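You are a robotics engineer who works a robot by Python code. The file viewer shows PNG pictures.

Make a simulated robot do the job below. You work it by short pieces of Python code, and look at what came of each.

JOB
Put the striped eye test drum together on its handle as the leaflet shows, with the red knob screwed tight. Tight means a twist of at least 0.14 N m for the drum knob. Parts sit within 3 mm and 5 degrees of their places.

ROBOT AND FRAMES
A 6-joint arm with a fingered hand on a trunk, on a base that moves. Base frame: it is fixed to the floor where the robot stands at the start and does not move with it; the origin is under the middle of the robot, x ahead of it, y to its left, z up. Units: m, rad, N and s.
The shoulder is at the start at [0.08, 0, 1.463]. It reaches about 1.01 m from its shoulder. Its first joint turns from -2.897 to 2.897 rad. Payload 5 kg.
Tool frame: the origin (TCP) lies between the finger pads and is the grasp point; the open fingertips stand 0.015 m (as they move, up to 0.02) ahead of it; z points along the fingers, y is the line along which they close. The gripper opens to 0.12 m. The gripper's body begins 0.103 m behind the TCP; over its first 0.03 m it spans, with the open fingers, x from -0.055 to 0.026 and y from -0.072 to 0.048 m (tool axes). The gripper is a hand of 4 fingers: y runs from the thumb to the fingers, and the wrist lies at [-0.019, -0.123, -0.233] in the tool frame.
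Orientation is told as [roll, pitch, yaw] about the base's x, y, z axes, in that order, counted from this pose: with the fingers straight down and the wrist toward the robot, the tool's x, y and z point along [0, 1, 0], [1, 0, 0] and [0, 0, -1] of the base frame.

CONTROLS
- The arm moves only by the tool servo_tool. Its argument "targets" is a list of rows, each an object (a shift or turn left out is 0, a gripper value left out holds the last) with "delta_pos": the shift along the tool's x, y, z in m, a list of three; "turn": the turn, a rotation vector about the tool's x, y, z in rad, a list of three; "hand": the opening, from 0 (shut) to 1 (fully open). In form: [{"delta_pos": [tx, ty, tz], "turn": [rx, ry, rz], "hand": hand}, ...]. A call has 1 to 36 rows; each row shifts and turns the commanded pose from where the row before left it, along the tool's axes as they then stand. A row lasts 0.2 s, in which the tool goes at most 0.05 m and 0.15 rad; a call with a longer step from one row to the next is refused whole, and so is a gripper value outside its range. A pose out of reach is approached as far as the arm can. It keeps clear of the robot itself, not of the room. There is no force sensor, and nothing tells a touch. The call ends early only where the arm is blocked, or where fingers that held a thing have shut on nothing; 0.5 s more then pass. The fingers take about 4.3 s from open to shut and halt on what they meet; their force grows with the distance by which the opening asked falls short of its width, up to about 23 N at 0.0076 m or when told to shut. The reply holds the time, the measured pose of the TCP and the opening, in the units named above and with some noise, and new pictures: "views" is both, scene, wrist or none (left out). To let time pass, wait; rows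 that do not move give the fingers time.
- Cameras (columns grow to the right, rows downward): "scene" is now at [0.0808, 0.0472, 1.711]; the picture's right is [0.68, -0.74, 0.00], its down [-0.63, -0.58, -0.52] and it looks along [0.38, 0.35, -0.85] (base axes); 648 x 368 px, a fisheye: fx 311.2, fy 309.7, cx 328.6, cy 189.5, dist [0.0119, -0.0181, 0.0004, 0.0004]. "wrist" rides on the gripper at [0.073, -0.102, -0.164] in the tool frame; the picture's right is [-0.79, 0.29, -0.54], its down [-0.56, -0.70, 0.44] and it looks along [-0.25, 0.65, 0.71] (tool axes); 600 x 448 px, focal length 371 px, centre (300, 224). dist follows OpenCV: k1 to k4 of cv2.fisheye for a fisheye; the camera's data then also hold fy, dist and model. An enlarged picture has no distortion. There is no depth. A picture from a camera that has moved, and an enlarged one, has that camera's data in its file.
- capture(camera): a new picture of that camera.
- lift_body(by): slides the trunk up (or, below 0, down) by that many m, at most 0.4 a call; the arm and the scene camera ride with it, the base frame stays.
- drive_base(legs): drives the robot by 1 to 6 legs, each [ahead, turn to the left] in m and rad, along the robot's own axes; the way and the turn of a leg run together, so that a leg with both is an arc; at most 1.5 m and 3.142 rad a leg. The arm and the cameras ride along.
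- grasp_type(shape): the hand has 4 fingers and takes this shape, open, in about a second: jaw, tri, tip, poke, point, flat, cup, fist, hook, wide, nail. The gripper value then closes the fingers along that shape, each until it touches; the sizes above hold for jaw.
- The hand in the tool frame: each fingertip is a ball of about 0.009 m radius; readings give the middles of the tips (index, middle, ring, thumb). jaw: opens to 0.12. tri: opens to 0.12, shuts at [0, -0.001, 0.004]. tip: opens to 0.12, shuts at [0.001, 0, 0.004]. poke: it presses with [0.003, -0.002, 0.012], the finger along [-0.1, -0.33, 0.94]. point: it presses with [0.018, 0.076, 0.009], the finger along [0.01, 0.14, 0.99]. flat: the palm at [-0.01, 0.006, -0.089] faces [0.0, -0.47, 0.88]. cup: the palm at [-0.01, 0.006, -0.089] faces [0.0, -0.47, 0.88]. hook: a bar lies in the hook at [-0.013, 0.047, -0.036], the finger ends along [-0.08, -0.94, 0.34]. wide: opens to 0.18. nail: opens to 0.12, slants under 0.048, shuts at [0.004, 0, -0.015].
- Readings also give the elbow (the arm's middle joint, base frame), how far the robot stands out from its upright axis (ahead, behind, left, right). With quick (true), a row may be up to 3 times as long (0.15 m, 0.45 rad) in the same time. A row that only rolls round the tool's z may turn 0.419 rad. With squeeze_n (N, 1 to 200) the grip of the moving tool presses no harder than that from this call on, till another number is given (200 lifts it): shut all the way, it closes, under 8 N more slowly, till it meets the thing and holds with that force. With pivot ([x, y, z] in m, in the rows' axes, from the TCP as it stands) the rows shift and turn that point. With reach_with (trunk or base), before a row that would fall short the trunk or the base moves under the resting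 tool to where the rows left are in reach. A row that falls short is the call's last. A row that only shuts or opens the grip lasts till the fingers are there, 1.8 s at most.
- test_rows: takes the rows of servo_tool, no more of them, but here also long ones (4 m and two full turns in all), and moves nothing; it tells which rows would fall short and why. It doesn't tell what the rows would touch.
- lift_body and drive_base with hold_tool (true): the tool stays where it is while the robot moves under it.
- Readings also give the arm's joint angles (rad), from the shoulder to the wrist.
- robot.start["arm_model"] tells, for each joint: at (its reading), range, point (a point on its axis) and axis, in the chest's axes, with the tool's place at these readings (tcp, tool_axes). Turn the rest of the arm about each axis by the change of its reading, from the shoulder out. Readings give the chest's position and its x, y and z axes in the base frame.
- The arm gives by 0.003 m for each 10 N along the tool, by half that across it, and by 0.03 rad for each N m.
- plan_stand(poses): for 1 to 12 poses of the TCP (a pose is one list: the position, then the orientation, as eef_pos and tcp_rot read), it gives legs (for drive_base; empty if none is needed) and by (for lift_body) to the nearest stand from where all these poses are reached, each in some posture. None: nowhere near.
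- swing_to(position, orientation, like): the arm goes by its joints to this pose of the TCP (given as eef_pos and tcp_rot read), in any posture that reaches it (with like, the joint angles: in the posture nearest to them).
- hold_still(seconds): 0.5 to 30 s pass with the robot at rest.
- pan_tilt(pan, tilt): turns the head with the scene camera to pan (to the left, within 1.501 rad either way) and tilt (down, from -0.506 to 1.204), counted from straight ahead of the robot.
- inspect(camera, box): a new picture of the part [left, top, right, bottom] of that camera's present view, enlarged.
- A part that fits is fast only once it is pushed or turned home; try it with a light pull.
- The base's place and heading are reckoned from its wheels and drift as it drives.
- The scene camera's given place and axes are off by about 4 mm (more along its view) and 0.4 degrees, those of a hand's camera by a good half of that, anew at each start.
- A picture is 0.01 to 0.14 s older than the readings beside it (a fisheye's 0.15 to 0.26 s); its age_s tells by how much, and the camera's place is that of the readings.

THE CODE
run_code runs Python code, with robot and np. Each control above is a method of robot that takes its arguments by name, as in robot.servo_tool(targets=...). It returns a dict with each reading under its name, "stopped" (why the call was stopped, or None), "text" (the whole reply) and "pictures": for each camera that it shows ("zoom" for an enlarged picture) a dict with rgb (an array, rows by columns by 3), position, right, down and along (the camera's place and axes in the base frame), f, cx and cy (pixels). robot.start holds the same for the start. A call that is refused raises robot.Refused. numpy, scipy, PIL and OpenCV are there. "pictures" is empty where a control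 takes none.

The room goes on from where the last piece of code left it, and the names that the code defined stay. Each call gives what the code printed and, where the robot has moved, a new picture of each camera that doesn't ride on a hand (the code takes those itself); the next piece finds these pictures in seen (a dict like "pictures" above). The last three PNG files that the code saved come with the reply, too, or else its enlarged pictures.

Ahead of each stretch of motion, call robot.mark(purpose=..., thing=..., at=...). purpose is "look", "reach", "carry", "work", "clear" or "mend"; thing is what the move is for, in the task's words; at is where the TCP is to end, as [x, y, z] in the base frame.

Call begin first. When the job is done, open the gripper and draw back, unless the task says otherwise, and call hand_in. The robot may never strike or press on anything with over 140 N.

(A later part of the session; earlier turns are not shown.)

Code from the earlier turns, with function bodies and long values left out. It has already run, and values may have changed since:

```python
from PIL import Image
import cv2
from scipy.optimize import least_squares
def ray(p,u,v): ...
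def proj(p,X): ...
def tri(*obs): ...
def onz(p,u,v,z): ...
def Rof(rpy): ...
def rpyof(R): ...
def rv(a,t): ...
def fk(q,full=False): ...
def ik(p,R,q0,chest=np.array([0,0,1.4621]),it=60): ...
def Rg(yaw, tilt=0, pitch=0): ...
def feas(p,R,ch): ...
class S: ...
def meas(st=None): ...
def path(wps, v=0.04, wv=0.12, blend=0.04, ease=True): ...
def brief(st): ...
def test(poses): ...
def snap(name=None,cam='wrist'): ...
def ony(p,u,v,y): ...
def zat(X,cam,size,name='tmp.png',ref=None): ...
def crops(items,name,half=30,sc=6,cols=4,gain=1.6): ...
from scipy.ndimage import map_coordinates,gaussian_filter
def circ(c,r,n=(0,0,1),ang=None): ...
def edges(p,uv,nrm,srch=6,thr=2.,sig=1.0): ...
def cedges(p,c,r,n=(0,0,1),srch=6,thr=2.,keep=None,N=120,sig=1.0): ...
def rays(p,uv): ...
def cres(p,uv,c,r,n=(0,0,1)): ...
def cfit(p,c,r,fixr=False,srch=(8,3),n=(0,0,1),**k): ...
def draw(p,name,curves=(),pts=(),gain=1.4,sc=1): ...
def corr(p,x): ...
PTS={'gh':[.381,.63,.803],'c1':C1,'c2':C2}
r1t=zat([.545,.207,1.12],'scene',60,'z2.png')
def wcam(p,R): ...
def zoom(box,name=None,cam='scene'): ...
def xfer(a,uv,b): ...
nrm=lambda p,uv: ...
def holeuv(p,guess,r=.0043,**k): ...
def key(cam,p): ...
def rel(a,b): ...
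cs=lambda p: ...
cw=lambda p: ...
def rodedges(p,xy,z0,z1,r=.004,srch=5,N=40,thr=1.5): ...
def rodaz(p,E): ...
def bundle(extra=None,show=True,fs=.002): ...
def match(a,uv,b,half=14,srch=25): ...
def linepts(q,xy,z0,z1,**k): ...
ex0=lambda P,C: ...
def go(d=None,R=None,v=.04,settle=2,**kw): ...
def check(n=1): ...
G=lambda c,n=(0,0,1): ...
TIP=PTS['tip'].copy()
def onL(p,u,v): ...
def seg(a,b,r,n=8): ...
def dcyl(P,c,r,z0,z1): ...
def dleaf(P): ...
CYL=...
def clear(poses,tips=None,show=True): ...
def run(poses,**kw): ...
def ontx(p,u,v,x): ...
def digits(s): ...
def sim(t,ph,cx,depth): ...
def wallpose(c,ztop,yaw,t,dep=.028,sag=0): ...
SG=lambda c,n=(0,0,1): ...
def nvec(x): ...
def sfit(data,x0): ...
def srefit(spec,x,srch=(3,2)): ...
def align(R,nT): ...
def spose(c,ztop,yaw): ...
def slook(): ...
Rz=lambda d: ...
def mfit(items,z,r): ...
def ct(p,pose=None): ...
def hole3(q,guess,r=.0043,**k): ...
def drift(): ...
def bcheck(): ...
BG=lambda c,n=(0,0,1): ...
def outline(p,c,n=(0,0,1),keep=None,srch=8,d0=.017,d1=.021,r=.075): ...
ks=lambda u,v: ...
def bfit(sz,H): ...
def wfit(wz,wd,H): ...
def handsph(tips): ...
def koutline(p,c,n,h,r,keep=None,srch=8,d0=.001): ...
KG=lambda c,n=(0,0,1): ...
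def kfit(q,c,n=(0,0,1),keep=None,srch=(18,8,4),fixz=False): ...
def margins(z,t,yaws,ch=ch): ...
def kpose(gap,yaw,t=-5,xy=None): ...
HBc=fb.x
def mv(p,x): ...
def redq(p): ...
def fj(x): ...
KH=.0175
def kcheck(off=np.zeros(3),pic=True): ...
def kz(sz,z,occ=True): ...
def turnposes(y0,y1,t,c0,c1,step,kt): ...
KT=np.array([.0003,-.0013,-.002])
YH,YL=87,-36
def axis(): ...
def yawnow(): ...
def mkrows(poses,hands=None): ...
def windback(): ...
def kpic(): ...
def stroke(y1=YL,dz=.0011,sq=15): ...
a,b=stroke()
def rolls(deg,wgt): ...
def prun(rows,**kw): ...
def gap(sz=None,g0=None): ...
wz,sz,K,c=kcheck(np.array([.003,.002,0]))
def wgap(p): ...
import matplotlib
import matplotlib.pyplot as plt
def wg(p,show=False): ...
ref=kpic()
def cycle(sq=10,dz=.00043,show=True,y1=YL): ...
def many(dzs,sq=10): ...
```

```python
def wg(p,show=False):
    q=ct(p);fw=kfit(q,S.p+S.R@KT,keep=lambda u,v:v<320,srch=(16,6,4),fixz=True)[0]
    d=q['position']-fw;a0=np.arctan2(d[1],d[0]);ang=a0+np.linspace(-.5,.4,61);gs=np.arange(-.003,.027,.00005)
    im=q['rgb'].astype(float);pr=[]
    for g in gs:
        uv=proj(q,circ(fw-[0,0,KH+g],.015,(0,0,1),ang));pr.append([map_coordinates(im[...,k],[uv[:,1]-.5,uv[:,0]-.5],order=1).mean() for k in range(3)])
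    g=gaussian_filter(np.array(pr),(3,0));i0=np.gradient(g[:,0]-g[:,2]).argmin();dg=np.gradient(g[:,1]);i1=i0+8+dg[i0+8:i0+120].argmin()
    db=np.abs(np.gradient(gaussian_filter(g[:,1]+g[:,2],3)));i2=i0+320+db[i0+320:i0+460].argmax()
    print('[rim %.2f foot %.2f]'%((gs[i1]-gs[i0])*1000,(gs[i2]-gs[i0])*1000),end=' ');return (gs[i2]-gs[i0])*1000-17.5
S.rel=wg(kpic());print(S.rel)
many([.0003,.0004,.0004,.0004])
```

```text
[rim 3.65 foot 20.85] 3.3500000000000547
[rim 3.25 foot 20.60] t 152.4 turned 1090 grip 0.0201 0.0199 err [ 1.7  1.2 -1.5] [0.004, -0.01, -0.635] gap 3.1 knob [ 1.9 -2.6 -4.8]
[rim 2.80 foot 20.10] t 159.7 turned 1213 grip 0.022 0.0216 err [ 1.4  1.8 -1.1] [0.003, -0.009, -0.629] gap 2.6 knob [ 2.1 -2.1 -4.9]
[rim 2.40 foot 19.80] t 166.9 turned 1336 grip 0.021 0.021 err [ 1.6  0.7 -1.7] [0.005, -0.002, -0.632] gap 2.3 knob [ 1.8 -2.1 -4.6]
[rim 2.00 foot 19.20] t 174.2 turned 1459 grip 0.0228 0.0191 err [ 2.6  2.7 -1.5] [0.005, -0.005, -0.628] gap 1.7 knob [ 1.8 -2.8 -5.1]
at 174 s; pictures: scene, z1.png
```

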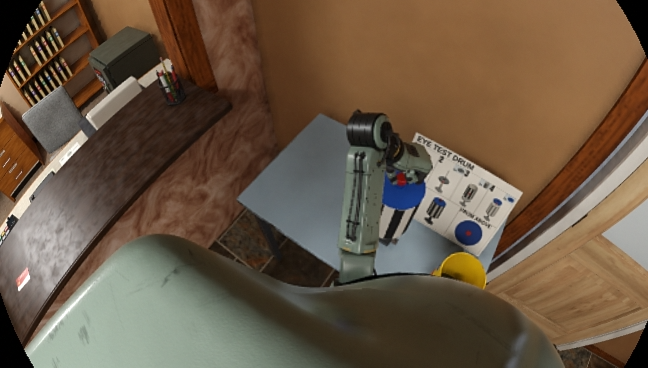

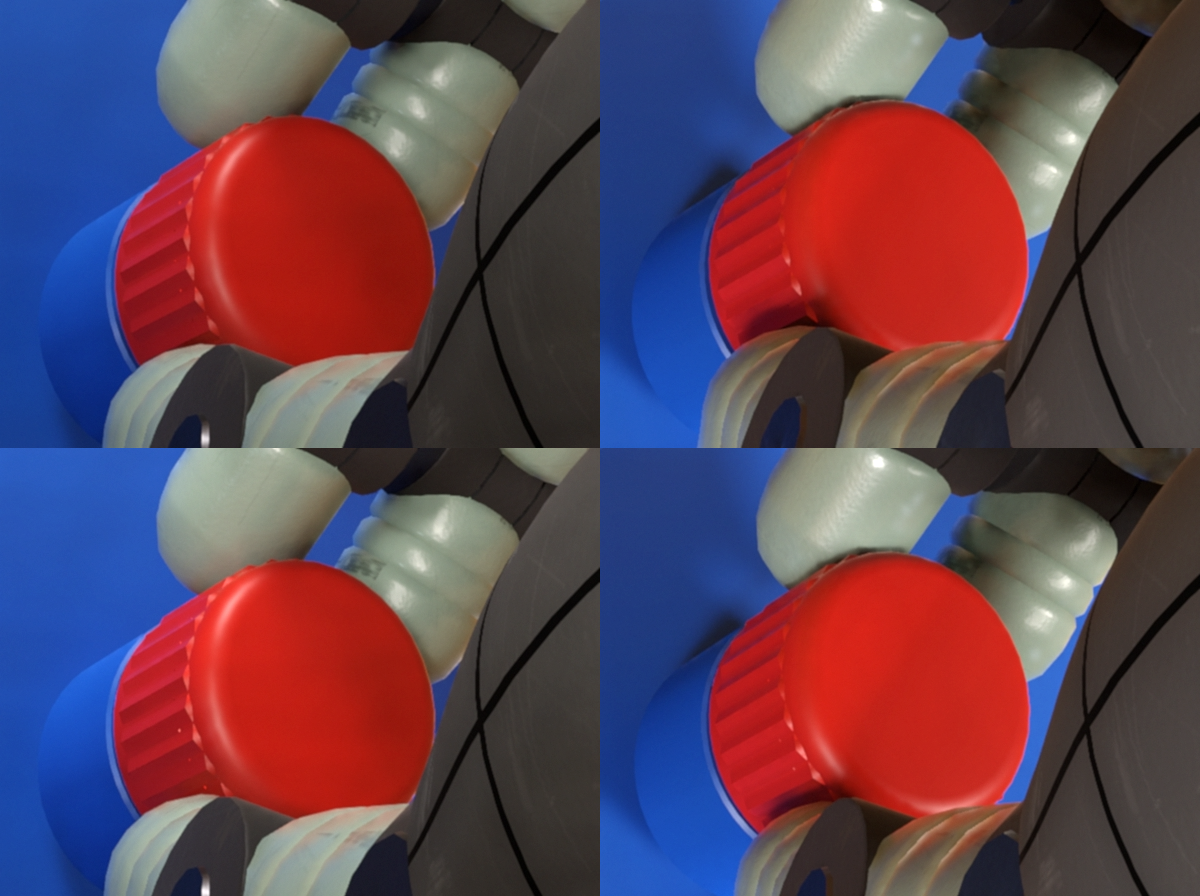

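```python
many([.0003,.0003])
```

```text
[rim 1.90 foot 19.10] t 181.8 turned 1582 grip 0.0224 0.0194 err [ 1.2  1.1 -1. ] [0.002, -0.004, -0.623] gap 1.6 knob [-0.6  3.4  3.6]
advance small
at 182 s; pictures: scene, z1.png
```

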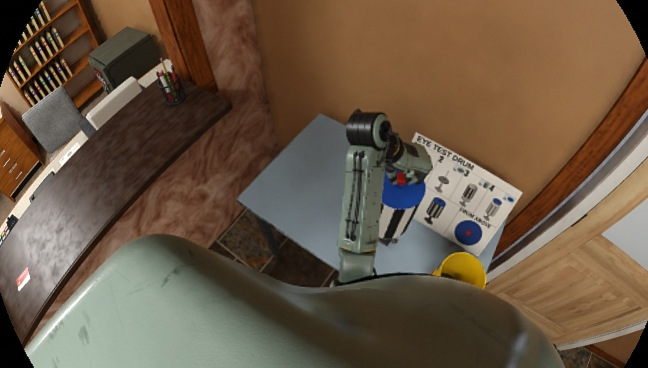

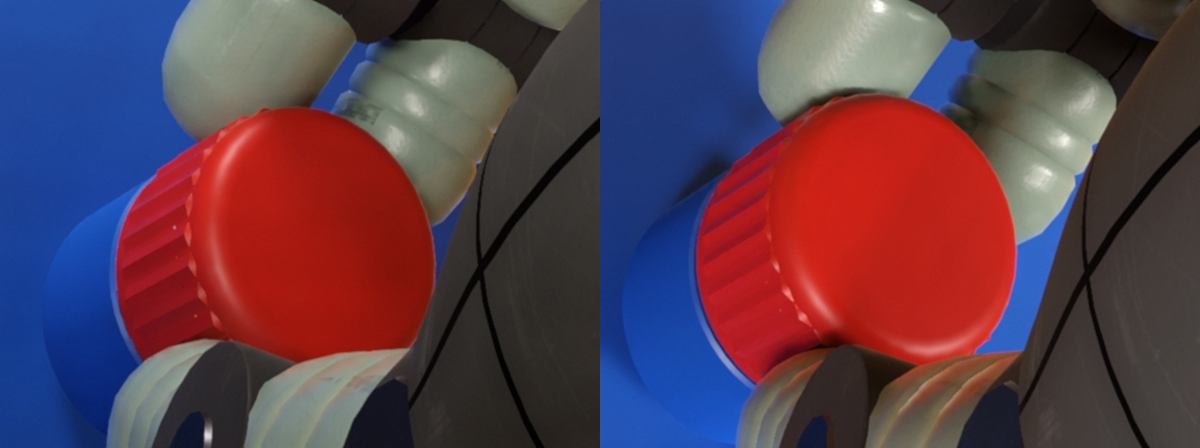

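```python
def tpics(): return [snap(),zoom([0,0,300,224],None,'wrist'),zoom([300,0,600,224],None,'wrist'),zoom([0,224,300,448],None,'wrist'),kpic(),zat(TIP+[0,0,.005],'scene',60)]
print(S.st['fingertips'],S.st['joint angles'])
S.st=robot.hold_still(seconds=.5);brief(S.st);TA=tpics()
prun([{'hand':.33}]);brief(S.st);TB=tpics()
Image.fromarray(np.hstack([TA[0]['rgb'],TB[0]['rgb']])).save('z1.png');Image.fromarray(np.hstack([draw(p[4],None,gain=1.3) for p in (TA,TB)])).save('z2.png')
```

```text
[[0.0128, 0.0167, 0.0053], [-0.0113, 0.0159, 0.0038], [-0.0342, -0.0055, -0.0784], [-0.0034, -0.0227, 0.0026]] [-0.639, 0.271, 0.0, 1.979, -0.661, -1.934, 0.92]
t 182.3 stopped None pos [0.542, 0.2043, 1.1263] rot [0.0, -0.003, -0.622] w 0.0202 chest [0.0014, -0.0002, 1.558]
 err [ 1.3002  1.1647 -1.1139] mm [-0.0018 -0.0024  0.0063] q [-0.639, 0.272, 0.0, 1.977, -0.663, -1.934, 0.916]
 tips [[0.0128, 0.0167, 0.0053], [-0.0113, 0.0159, 0.0038], [-0.0342, -0.0055, -0.0784], [0.0004, -0.0229, 0.0029]]
t 184.0 stopped None pos [0.5408, 0.2039, 1.1264] rot [0.0, -0.003, -0.628] w 0.0414 chest [0.0008, -0.0004, 1.558]
 err [ 0.1002  0.7647 -1.0139] mm [-0.0018 -0.0024  0.0003] q [-0.641, 0.274, 0.0, 1.976, -0.665, -1.939, 0.92]
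 tips [[0.0108, 0.0287, 0.0042], [-0.011, 0.0293, 0.0048], [-0.0324, -0.0083, -0.0661], [0.0002, -0.0304, 0.0032]]
at 184 s; pictures: scene, z1.png, z2.png
```

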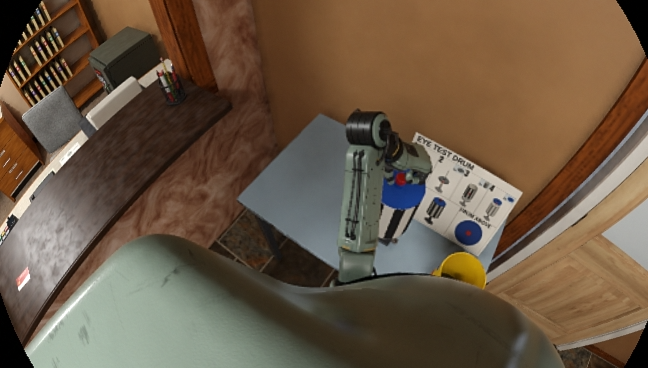

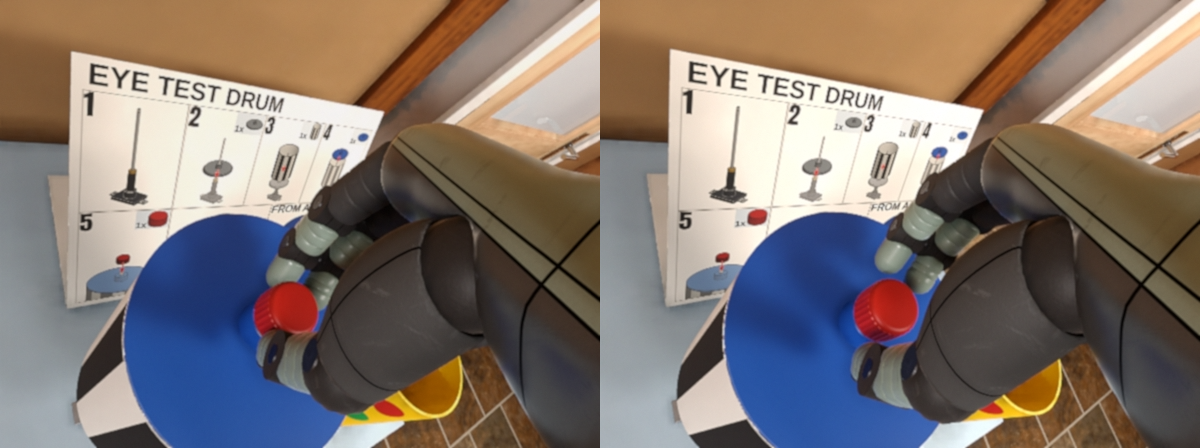

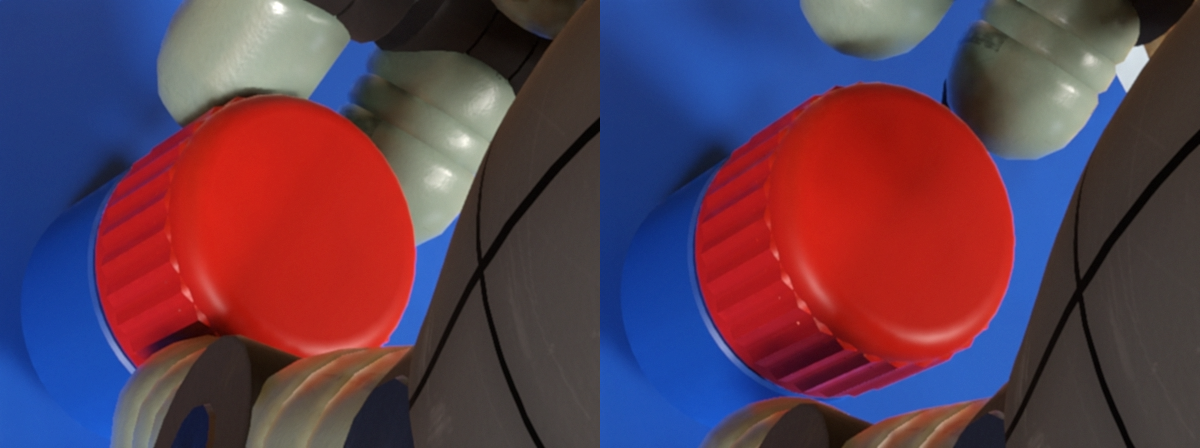

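```python
def spring(TA,TB):
    D=[]
    for i in (1,2,3):
        A,B=ct(TA[i]),ct(TB[i]);g=cv2.cvtColor(A['rgb'],cv2.COLOR_RGB2GRAY)
        for u,v in cv2.goodFeaturesToTrack(g,120,.03,12).reshape(-1,2):
            if min(u,v)<25 or u>575 or v>423: continue
            U,V=nrm(A,(u,v))*370.9+[300,224]
            if 75<U<380 and 60<V<200 and not(U>330 and V>150) or (75<U<125 and 200<V<295): X=onL(A,u,v)
            elif U>440 and V<60+(U-440)*.6: o,d=ray(A,u,v);X=o+d*1.1
            else: continue
            m,sc=match(A,(u,v),B,half=10,srch=12)
            if sc>.95: D.append((B,X,m))
    A,B=ct(TA[4]),ct(TB[4]);kp=lambda u,v:v<320 and not(u<300 and v<130)
    ka=kfit(A,S.p+S.R@KT,keep=kp,fixz=True,srch=(20,12,6,4))[0];kb=kfit(B,ka,keep=kp,fixz=True,srch=(20,12,6,4))[0]
    D+=[(B,ka,proj(B,kb)[0])]*3
    f=least_squares(lambda x:np.concatenate([proj(mv(B,x),X)[0]-m for B,X,m in D]+[x[:3]/.005]),np.zeros(6),loss='soft_l1',f_scale=.3,x_scale=.001)
    print(len(D),'shift mm',f.x[:3]*1000,'turn mrad',f.x[3:]*1000,'res',np.median(abs(f.fun)),'torque',-f.x[5]/.03)
spring(TA,TB)
```

```text
112 shift mm [-1.39    0.2704 -0.0497] turn mrad [-0.5187  2.6601 -4.2335] res 0.0569173588941112 torque 0.1411167835126312
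at 184 s; pictures: none, as the robot has not moved
```

```python
robot.mark(purpose='work',thing='red knob',at=S.p.tolist())
back=rolls(55,[.35,1,1,.6]);back[0]['delta_pos']=[0.,0.,.0006]
prun(back+[{'hand':0.}],squeeze_n=18);brief(S.st);a=kpic()
prun(rolls(-55,[.6,1,1,1,1,1,1,1,1,.6]));brief(S.st);TA2=tpics()
print(wg(TA2[4]))
Image.fromarray(np.vstack([np.hstack([draw(p,None,gain=1.4) for p in (a,TA2[4])]),np.hstack([draw(p,None,gain=1.4) for p in (TB[4],TA[4])])])).save('z1.png')
```

```text
t 187.1 stopped None pos [0.541, 0.2053, 1.1263] rot [-0.001, -0.005, 0.329] w 0.0207 chest [0.0007, -0.0005, 1.558]
 err [-0.2468  0.3789 -0.5139] mm [ 0.0007 -0.0051 -0.0026] q [-0.396, 0.154, 0.0, 2.145, -0.04, -1.648, 0.049]
 tips [[0.0112, 0.0181, 0.0051], [-0.0111, 0.0179, 0.0052], [-0.0326, -0.0077, -0.0732], [0.0003, -0.0218, 0.0032]]
t 189.5 stopped None pos [0.5392, 0.2008, 1.124] rot [-0.003, -0.003, -0.624] w 0.0197 chest [-0.0006, 0.0004, 1.5584]
 err [-1.4998 -2.3353 -2.8139] mm [-0.0042 -0.0007  0.0043] q [-0.639, 0.267, 0.0, 1.979, -0.667, -1.937, 0.918]
 tips [[0.0123, 0.0186, 0.0034], [-0.0123, 0.0144, 0.0031], [-0.033, -0.005, -0.0783], [-0.0047, -0.0198, 0.0018]]
[rim 2.25 foot 22.40] 4.900000000000059
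at 189 s; pictures: scene, z1.png
```

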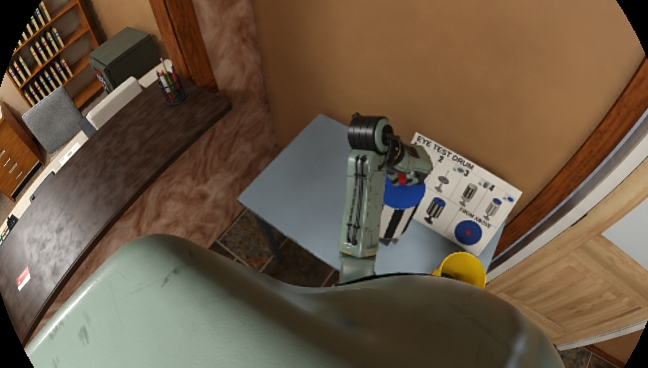

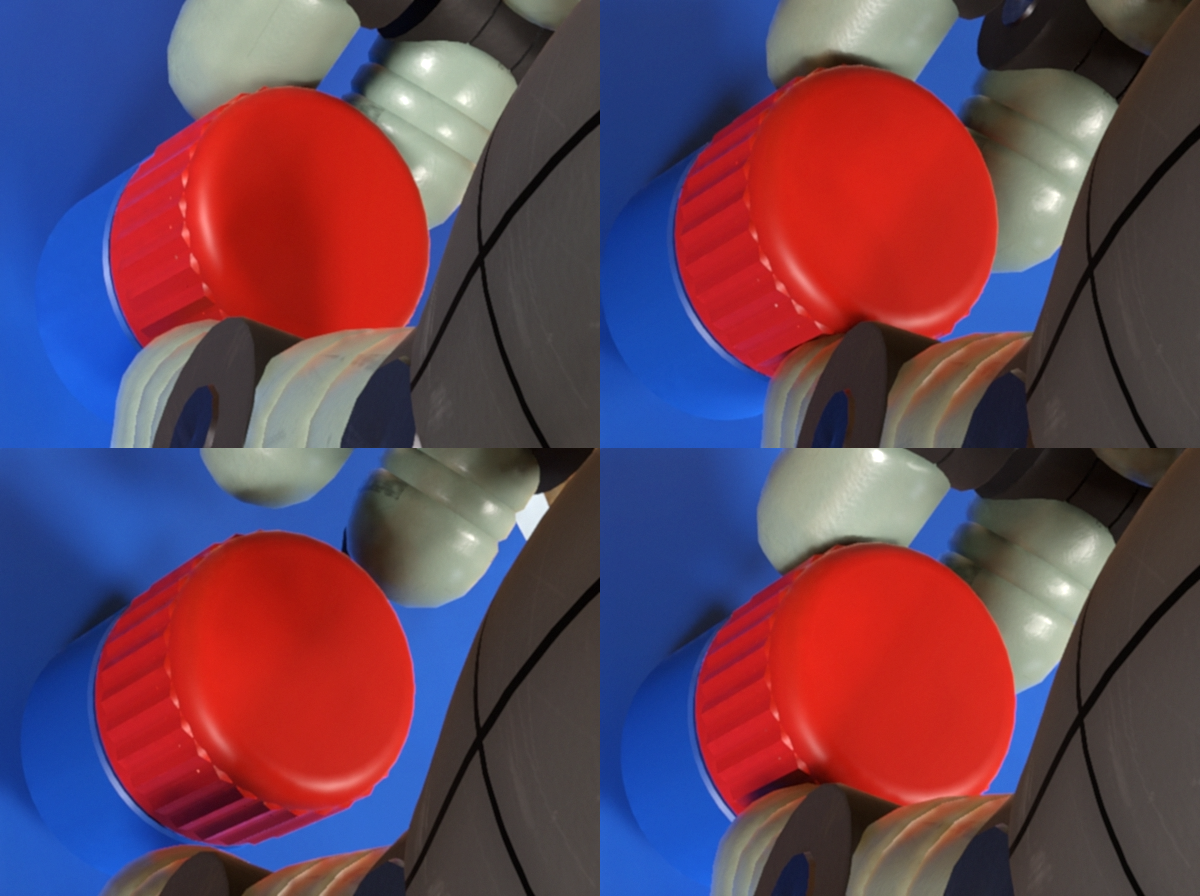

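```python
robot.mark(purpose='clear',thing='red knob',at=[.47,.30,1.2])
prun([{'hand':.45}]);brief(S.st);TB2=tpics()
def kf(p,g=None):
    q=ct(p);im=p['rgb'].astype(float);m=((im[...,0]>1.8*im[...,1])&(im[...,0]>1.5*im[...,2])&(im[...,0]>50)).astype(np.uint8);m=cv2.morphologyEx(m,cv2.MORPH_OPEN,np.ones((5,5)));v,u=np.nonzero(m)
    c=onz(q,(u.min()+u.max())/2+40,v.min()+145,(S.p+S.R@KT)[2]);return kfit(q,c,keep=lambda u,v:v<320,fixz=True,srch=(12,6,4))[0]
def spring(TA,TB):
    D=[]
    for i in (1,2,3):
        A,B=ct(TA[i]),ct(TB[i]);g=cv2.cvtColor(A['rgb'],cv2.COLOR_RGB2GRAY)
        for u,v in cv2.goodFeaturesToTrack(g,120,.03,12).reshape(-1,2):
            if min(u,v)<25 or u>575 or v>423: continue
            U,V=nrm(A,(u,v))*370.9+[300,224]
            if 75<U<380 and 60<V<200 and not(U>330 and V>150) or (75<U<125 and 200<V<295): X=onL(A,u,v)
            elif U>440 and V<60+(U-440)*.6: o,d=ray(A,u,v);X=o+d*1.1
            else: continue
            m,sc=match(A,(u,v),B,half=10,srch=14)
            if sc>.95: D.append((B,X,m))
    B=ct(TB[4]);D+=[(B,kf(TA[4]),proj(B,kf(TB[4]))[0])]*3
    f=least_squares(lambda x:np.concatenate([proj(mv(B,x),X)[0]-m for B,X,m in D]+[x[:3]/.005]),np.zeros(6),loss='soft_l1',f_scale=.3,x_scale=.001)
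    print(len(D),'shift mm',f.x[:3]*1000,'turn mrad',f.x[3:]*1000,'res',np.median(abs(f.fun)),'torque',-f.x[5]/.03)
spring(TA2,TB2);spring(TA,TB)
def unwrap(p):
    q=ct(p);c=kf(p);d=q['position']-c;a0=np.arctan2(d[1],d[0]);ang=a0+np.radians(np.linspace(-60,60,1200));rows=[]
    for h in np.linspace(-.001,.022,200):
        uv=proj(q,circ(c-[0,0,h],.015,(0,0,1),ang));rows.append(np.stack([map_coordinates(q['rgb'][...,k].astype(float),[uv[:,1]-.5,uv[:,0]-.5],order=1) for k in range(3)],1))
    return np.clip(np.array(rows)*1.6,0,255).astype(np.uint8)
Image.fromarray(np.vstack([unwrap(p) for p in (TB[4],a,TA2[4],TB2[4])])).save('z1.png')
```

```text
t 191.2 stopped None pos [0.5409, 0.2044, 1.1265] rot [-0.004, -0.002, -0.63] w 0.0531 chest [0.0, -0.0001, 1.558]
 err [ 0.2002  1.2647 -0.3139] mm [-0.0044  0.0007 -0.0017] q [-0.641, 0.274, 0.0, 1.972, -0.667, -1.941, 0.922]
 tips [[0.0117, 0.0361, 0.0053], [-0.0111, 0.0361, 0.0049], [-0.0335, -0.0081, -0.0656], [0.0006, -0.0367, 0.0033]]
119 shift mm [1.711  3.0235 1.2268] turn mrad [  0.4596   1.5744 -15.8693] res 0.08164828533250557 torque 0.5289750666798839
112 shift mm [-1.3888  0.2679 -0.0461] turn mrad [-0.5142  2.6706 -4.2276] res 0.057211926133845736 torque 0.14092023847597066
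at 191 s; pictures: scene, z1.png
```

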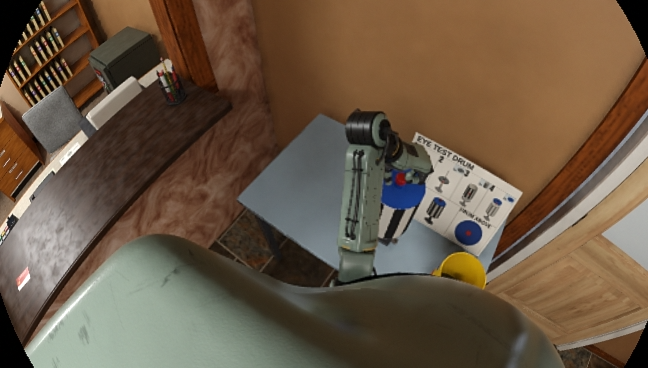

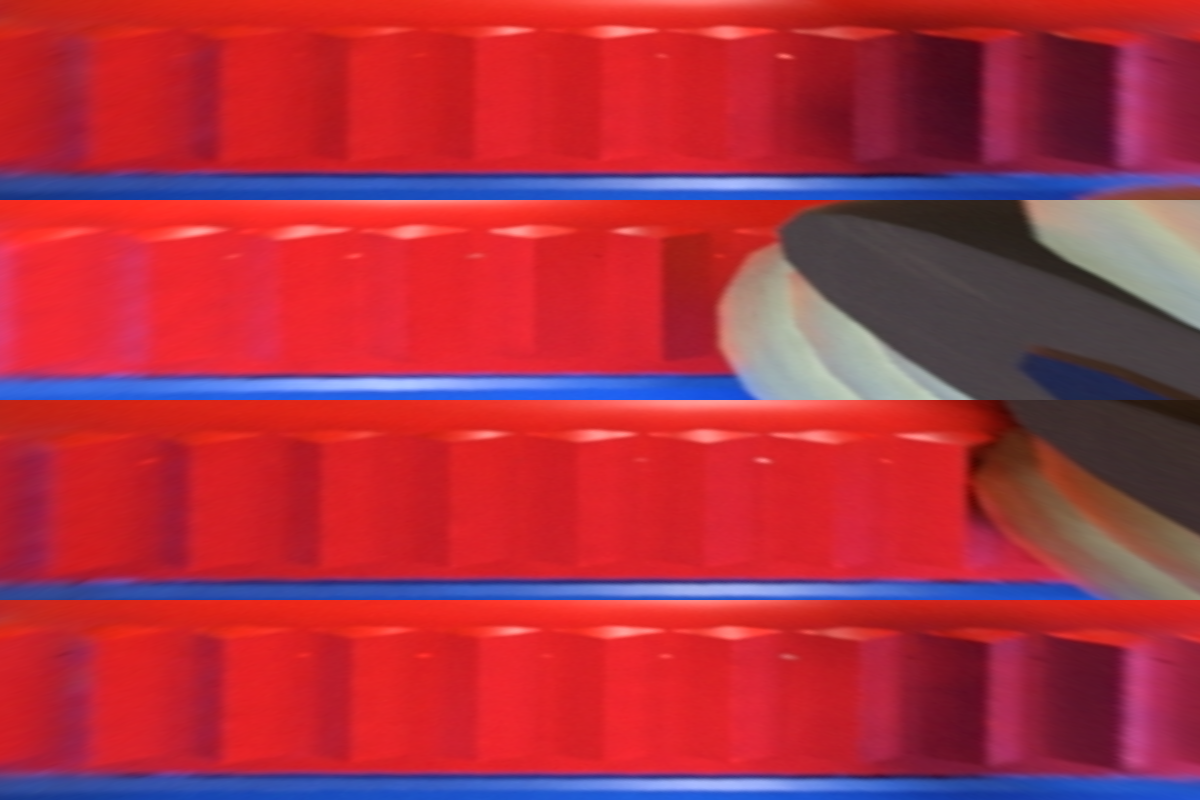

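```python
ps=path([(S.p+[0,0,.05],Rg(-12,0)),([.50,.40,1.20],Rg(15,0))],v=.035,wv=.13,blend=.02);ps+=[ps[-1]]
clear(ps[3:]);test(ps)
robot.mark(purpose='clear',thing='red knob',at=[.50,.40,1.20])
run(ps,hands=[.45]*3+[1.]*(len(ps)-3))
fz=cs(zat(TIP-[0,0,.1],'scene',100));draw(fz,'z1.png',sc=2,gain=1.3)
kzz=cs(zat(TIP+[0,0,.005],'scene',60));draw(kzz,'z2.png',BG(HBc)+KG(np.r_[TIP[:2],HBc[2]+KH+.0005]),sc=2,gain=1.3);gap(kzz,.001);drift()
yz=cs(zat([.505,-.097,.96],'scene',90));f=cfit(yz,CYL['yellow'][0],.075,srch=(6,3),keep=lambda u,v:v<300);print('yellow',f[0],CYL['yellow'][0])
lz=zat(PTS['L1'],'scene',60);m=match(r1t,(504,372.7),lz,half=25);print('leaflet shift mrad',(nrm(lz,m[0])-nrm(r1t,(504,372.7)))*1000,m[1])
```

```text
{'rod': 0.045, 'grey': 0.258, 'yellow': 0.289, 'drum': 0.064, 'leaf': 0.266, 'table': 0.363} joint margin 0.105
12 every row is in reach
fingertips at the last pose, as now bent (base frame): [[0.532, 0.42, 1.194], [0.538, 0.399, 1.194], [0.501, 0.367, 1.265], [0.465, 0.391, 1.195]]
t 193.8 stopped None pos [0.4997, 0.4004, 1.1986] rot [-0.001, 0.002, 0.26] w 0.1126 chest [-0.0003, -0.0003, 1.558]
 err [-0.3  0.4 -1.4] mm [-0.0015  0.0017 -0.0018] q [-0.853, 0.442, 0.0, 1.965, -0.356, -1.833, 0.396]
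 tips [[0.0116, 0.0685, 0.004], [-0.0102, 0.0686, 0.0055], [-0.0335, -0.0081, -0.0656], [0.0003, -0.0696, 0.0017]]
gap mm 2.1 blue dz -0.35
drift mrad [0.1857 0.1289] 0.997
drift mrad [-17.4257 -15.3811] 0.003
yellow [ 0.5058 -0.097   0.961 ] [ 0.5052 -0.0969  0.961 ]
leaflet shift mrad [ 10.4198 -10.9446] 0.601571798324585
at 200 s; pictures: scene, z1.png, z2.png
```

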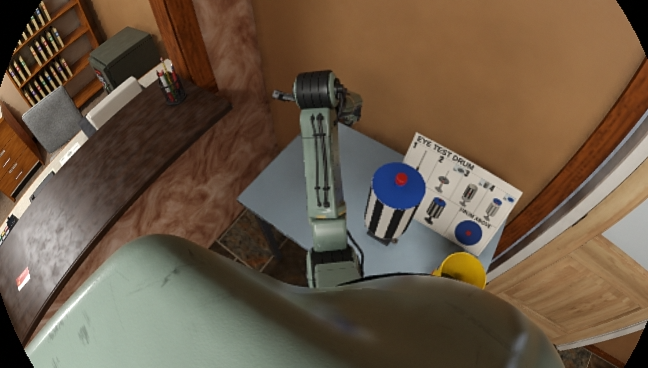

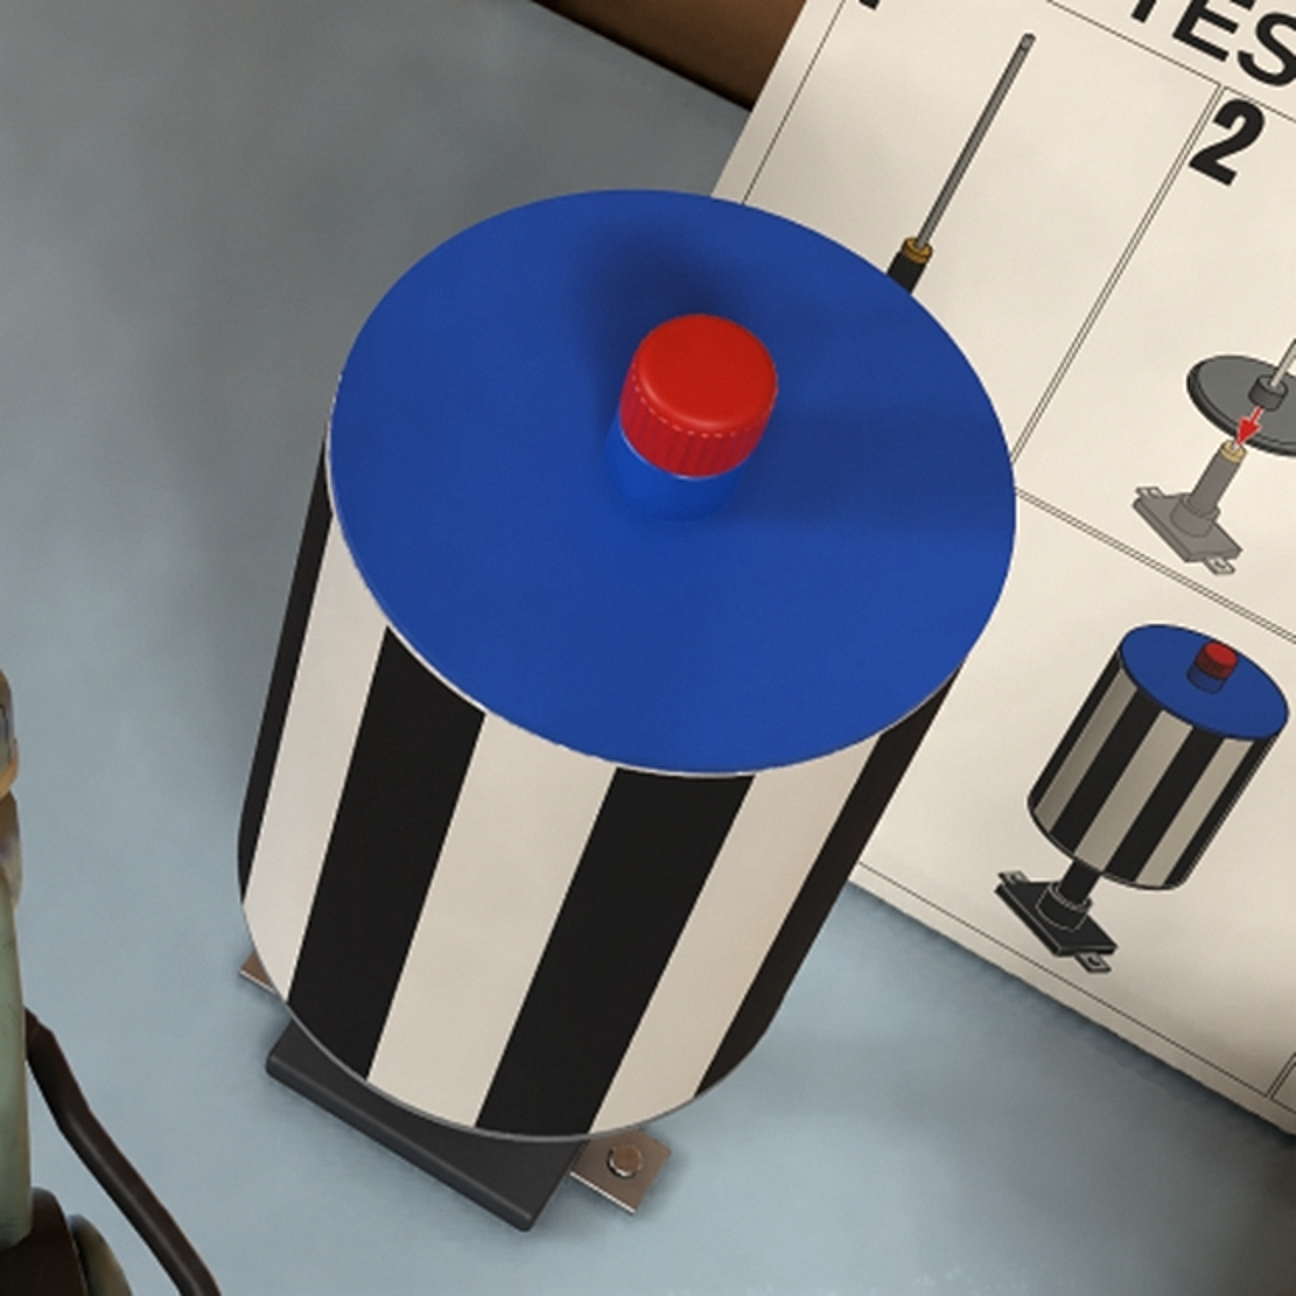

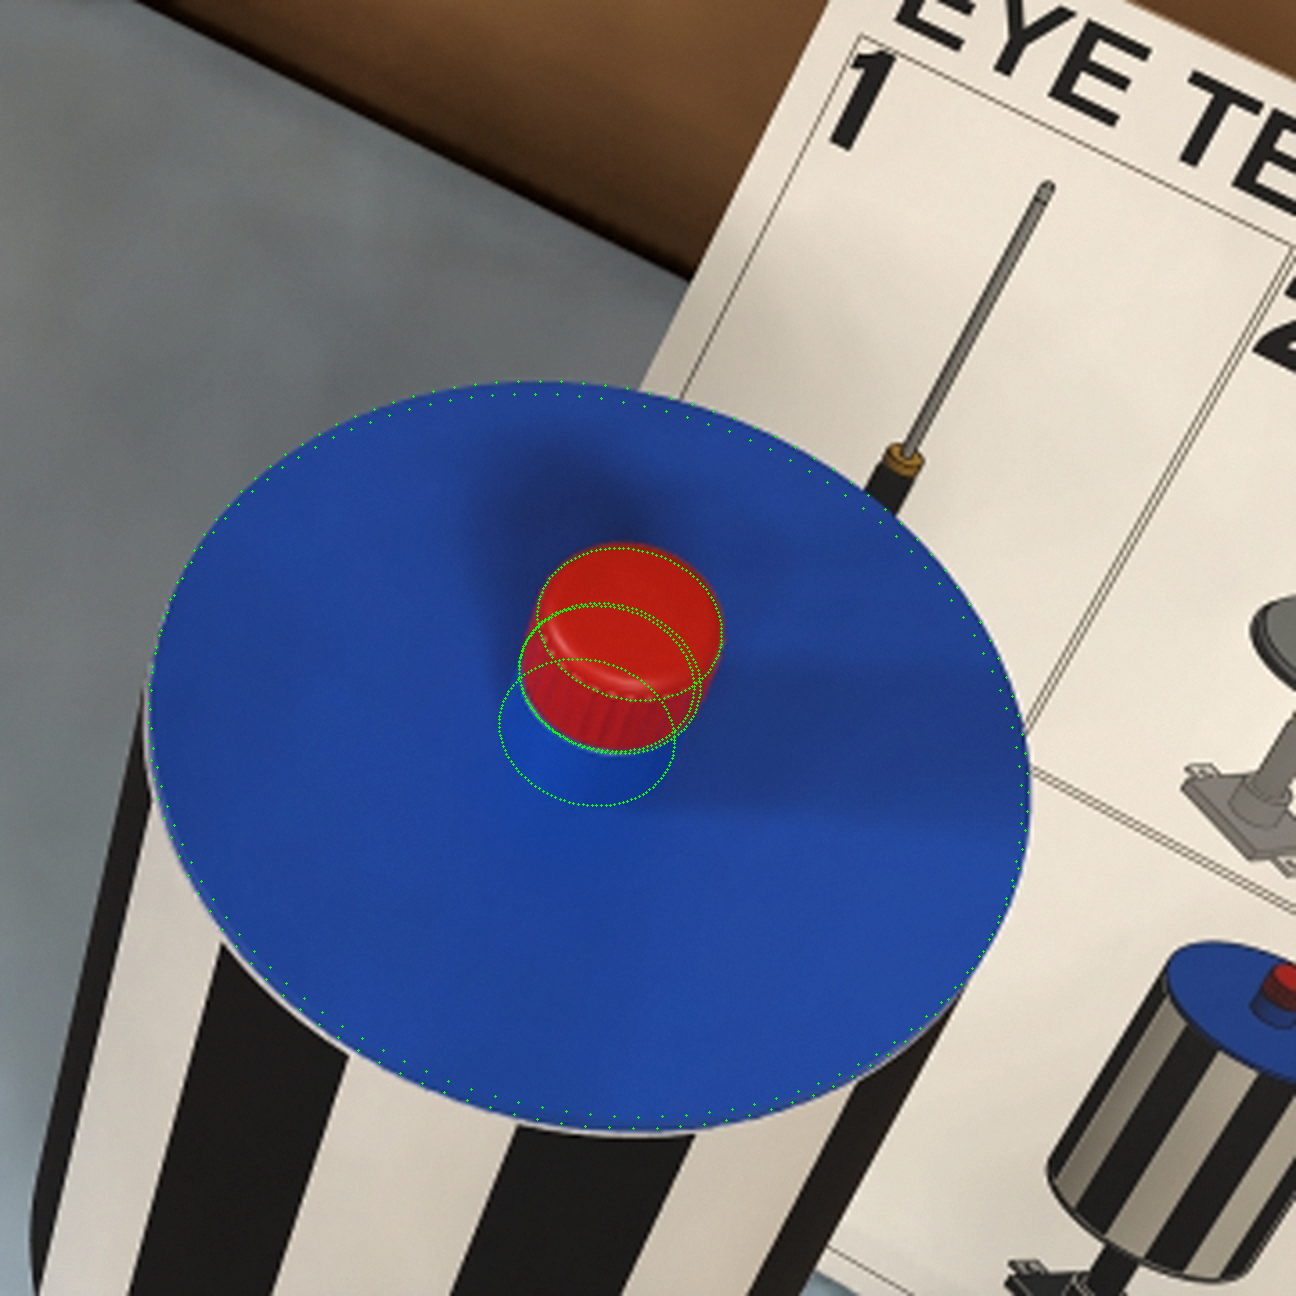

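Request:
hand_in()

```text
Handed in.
```

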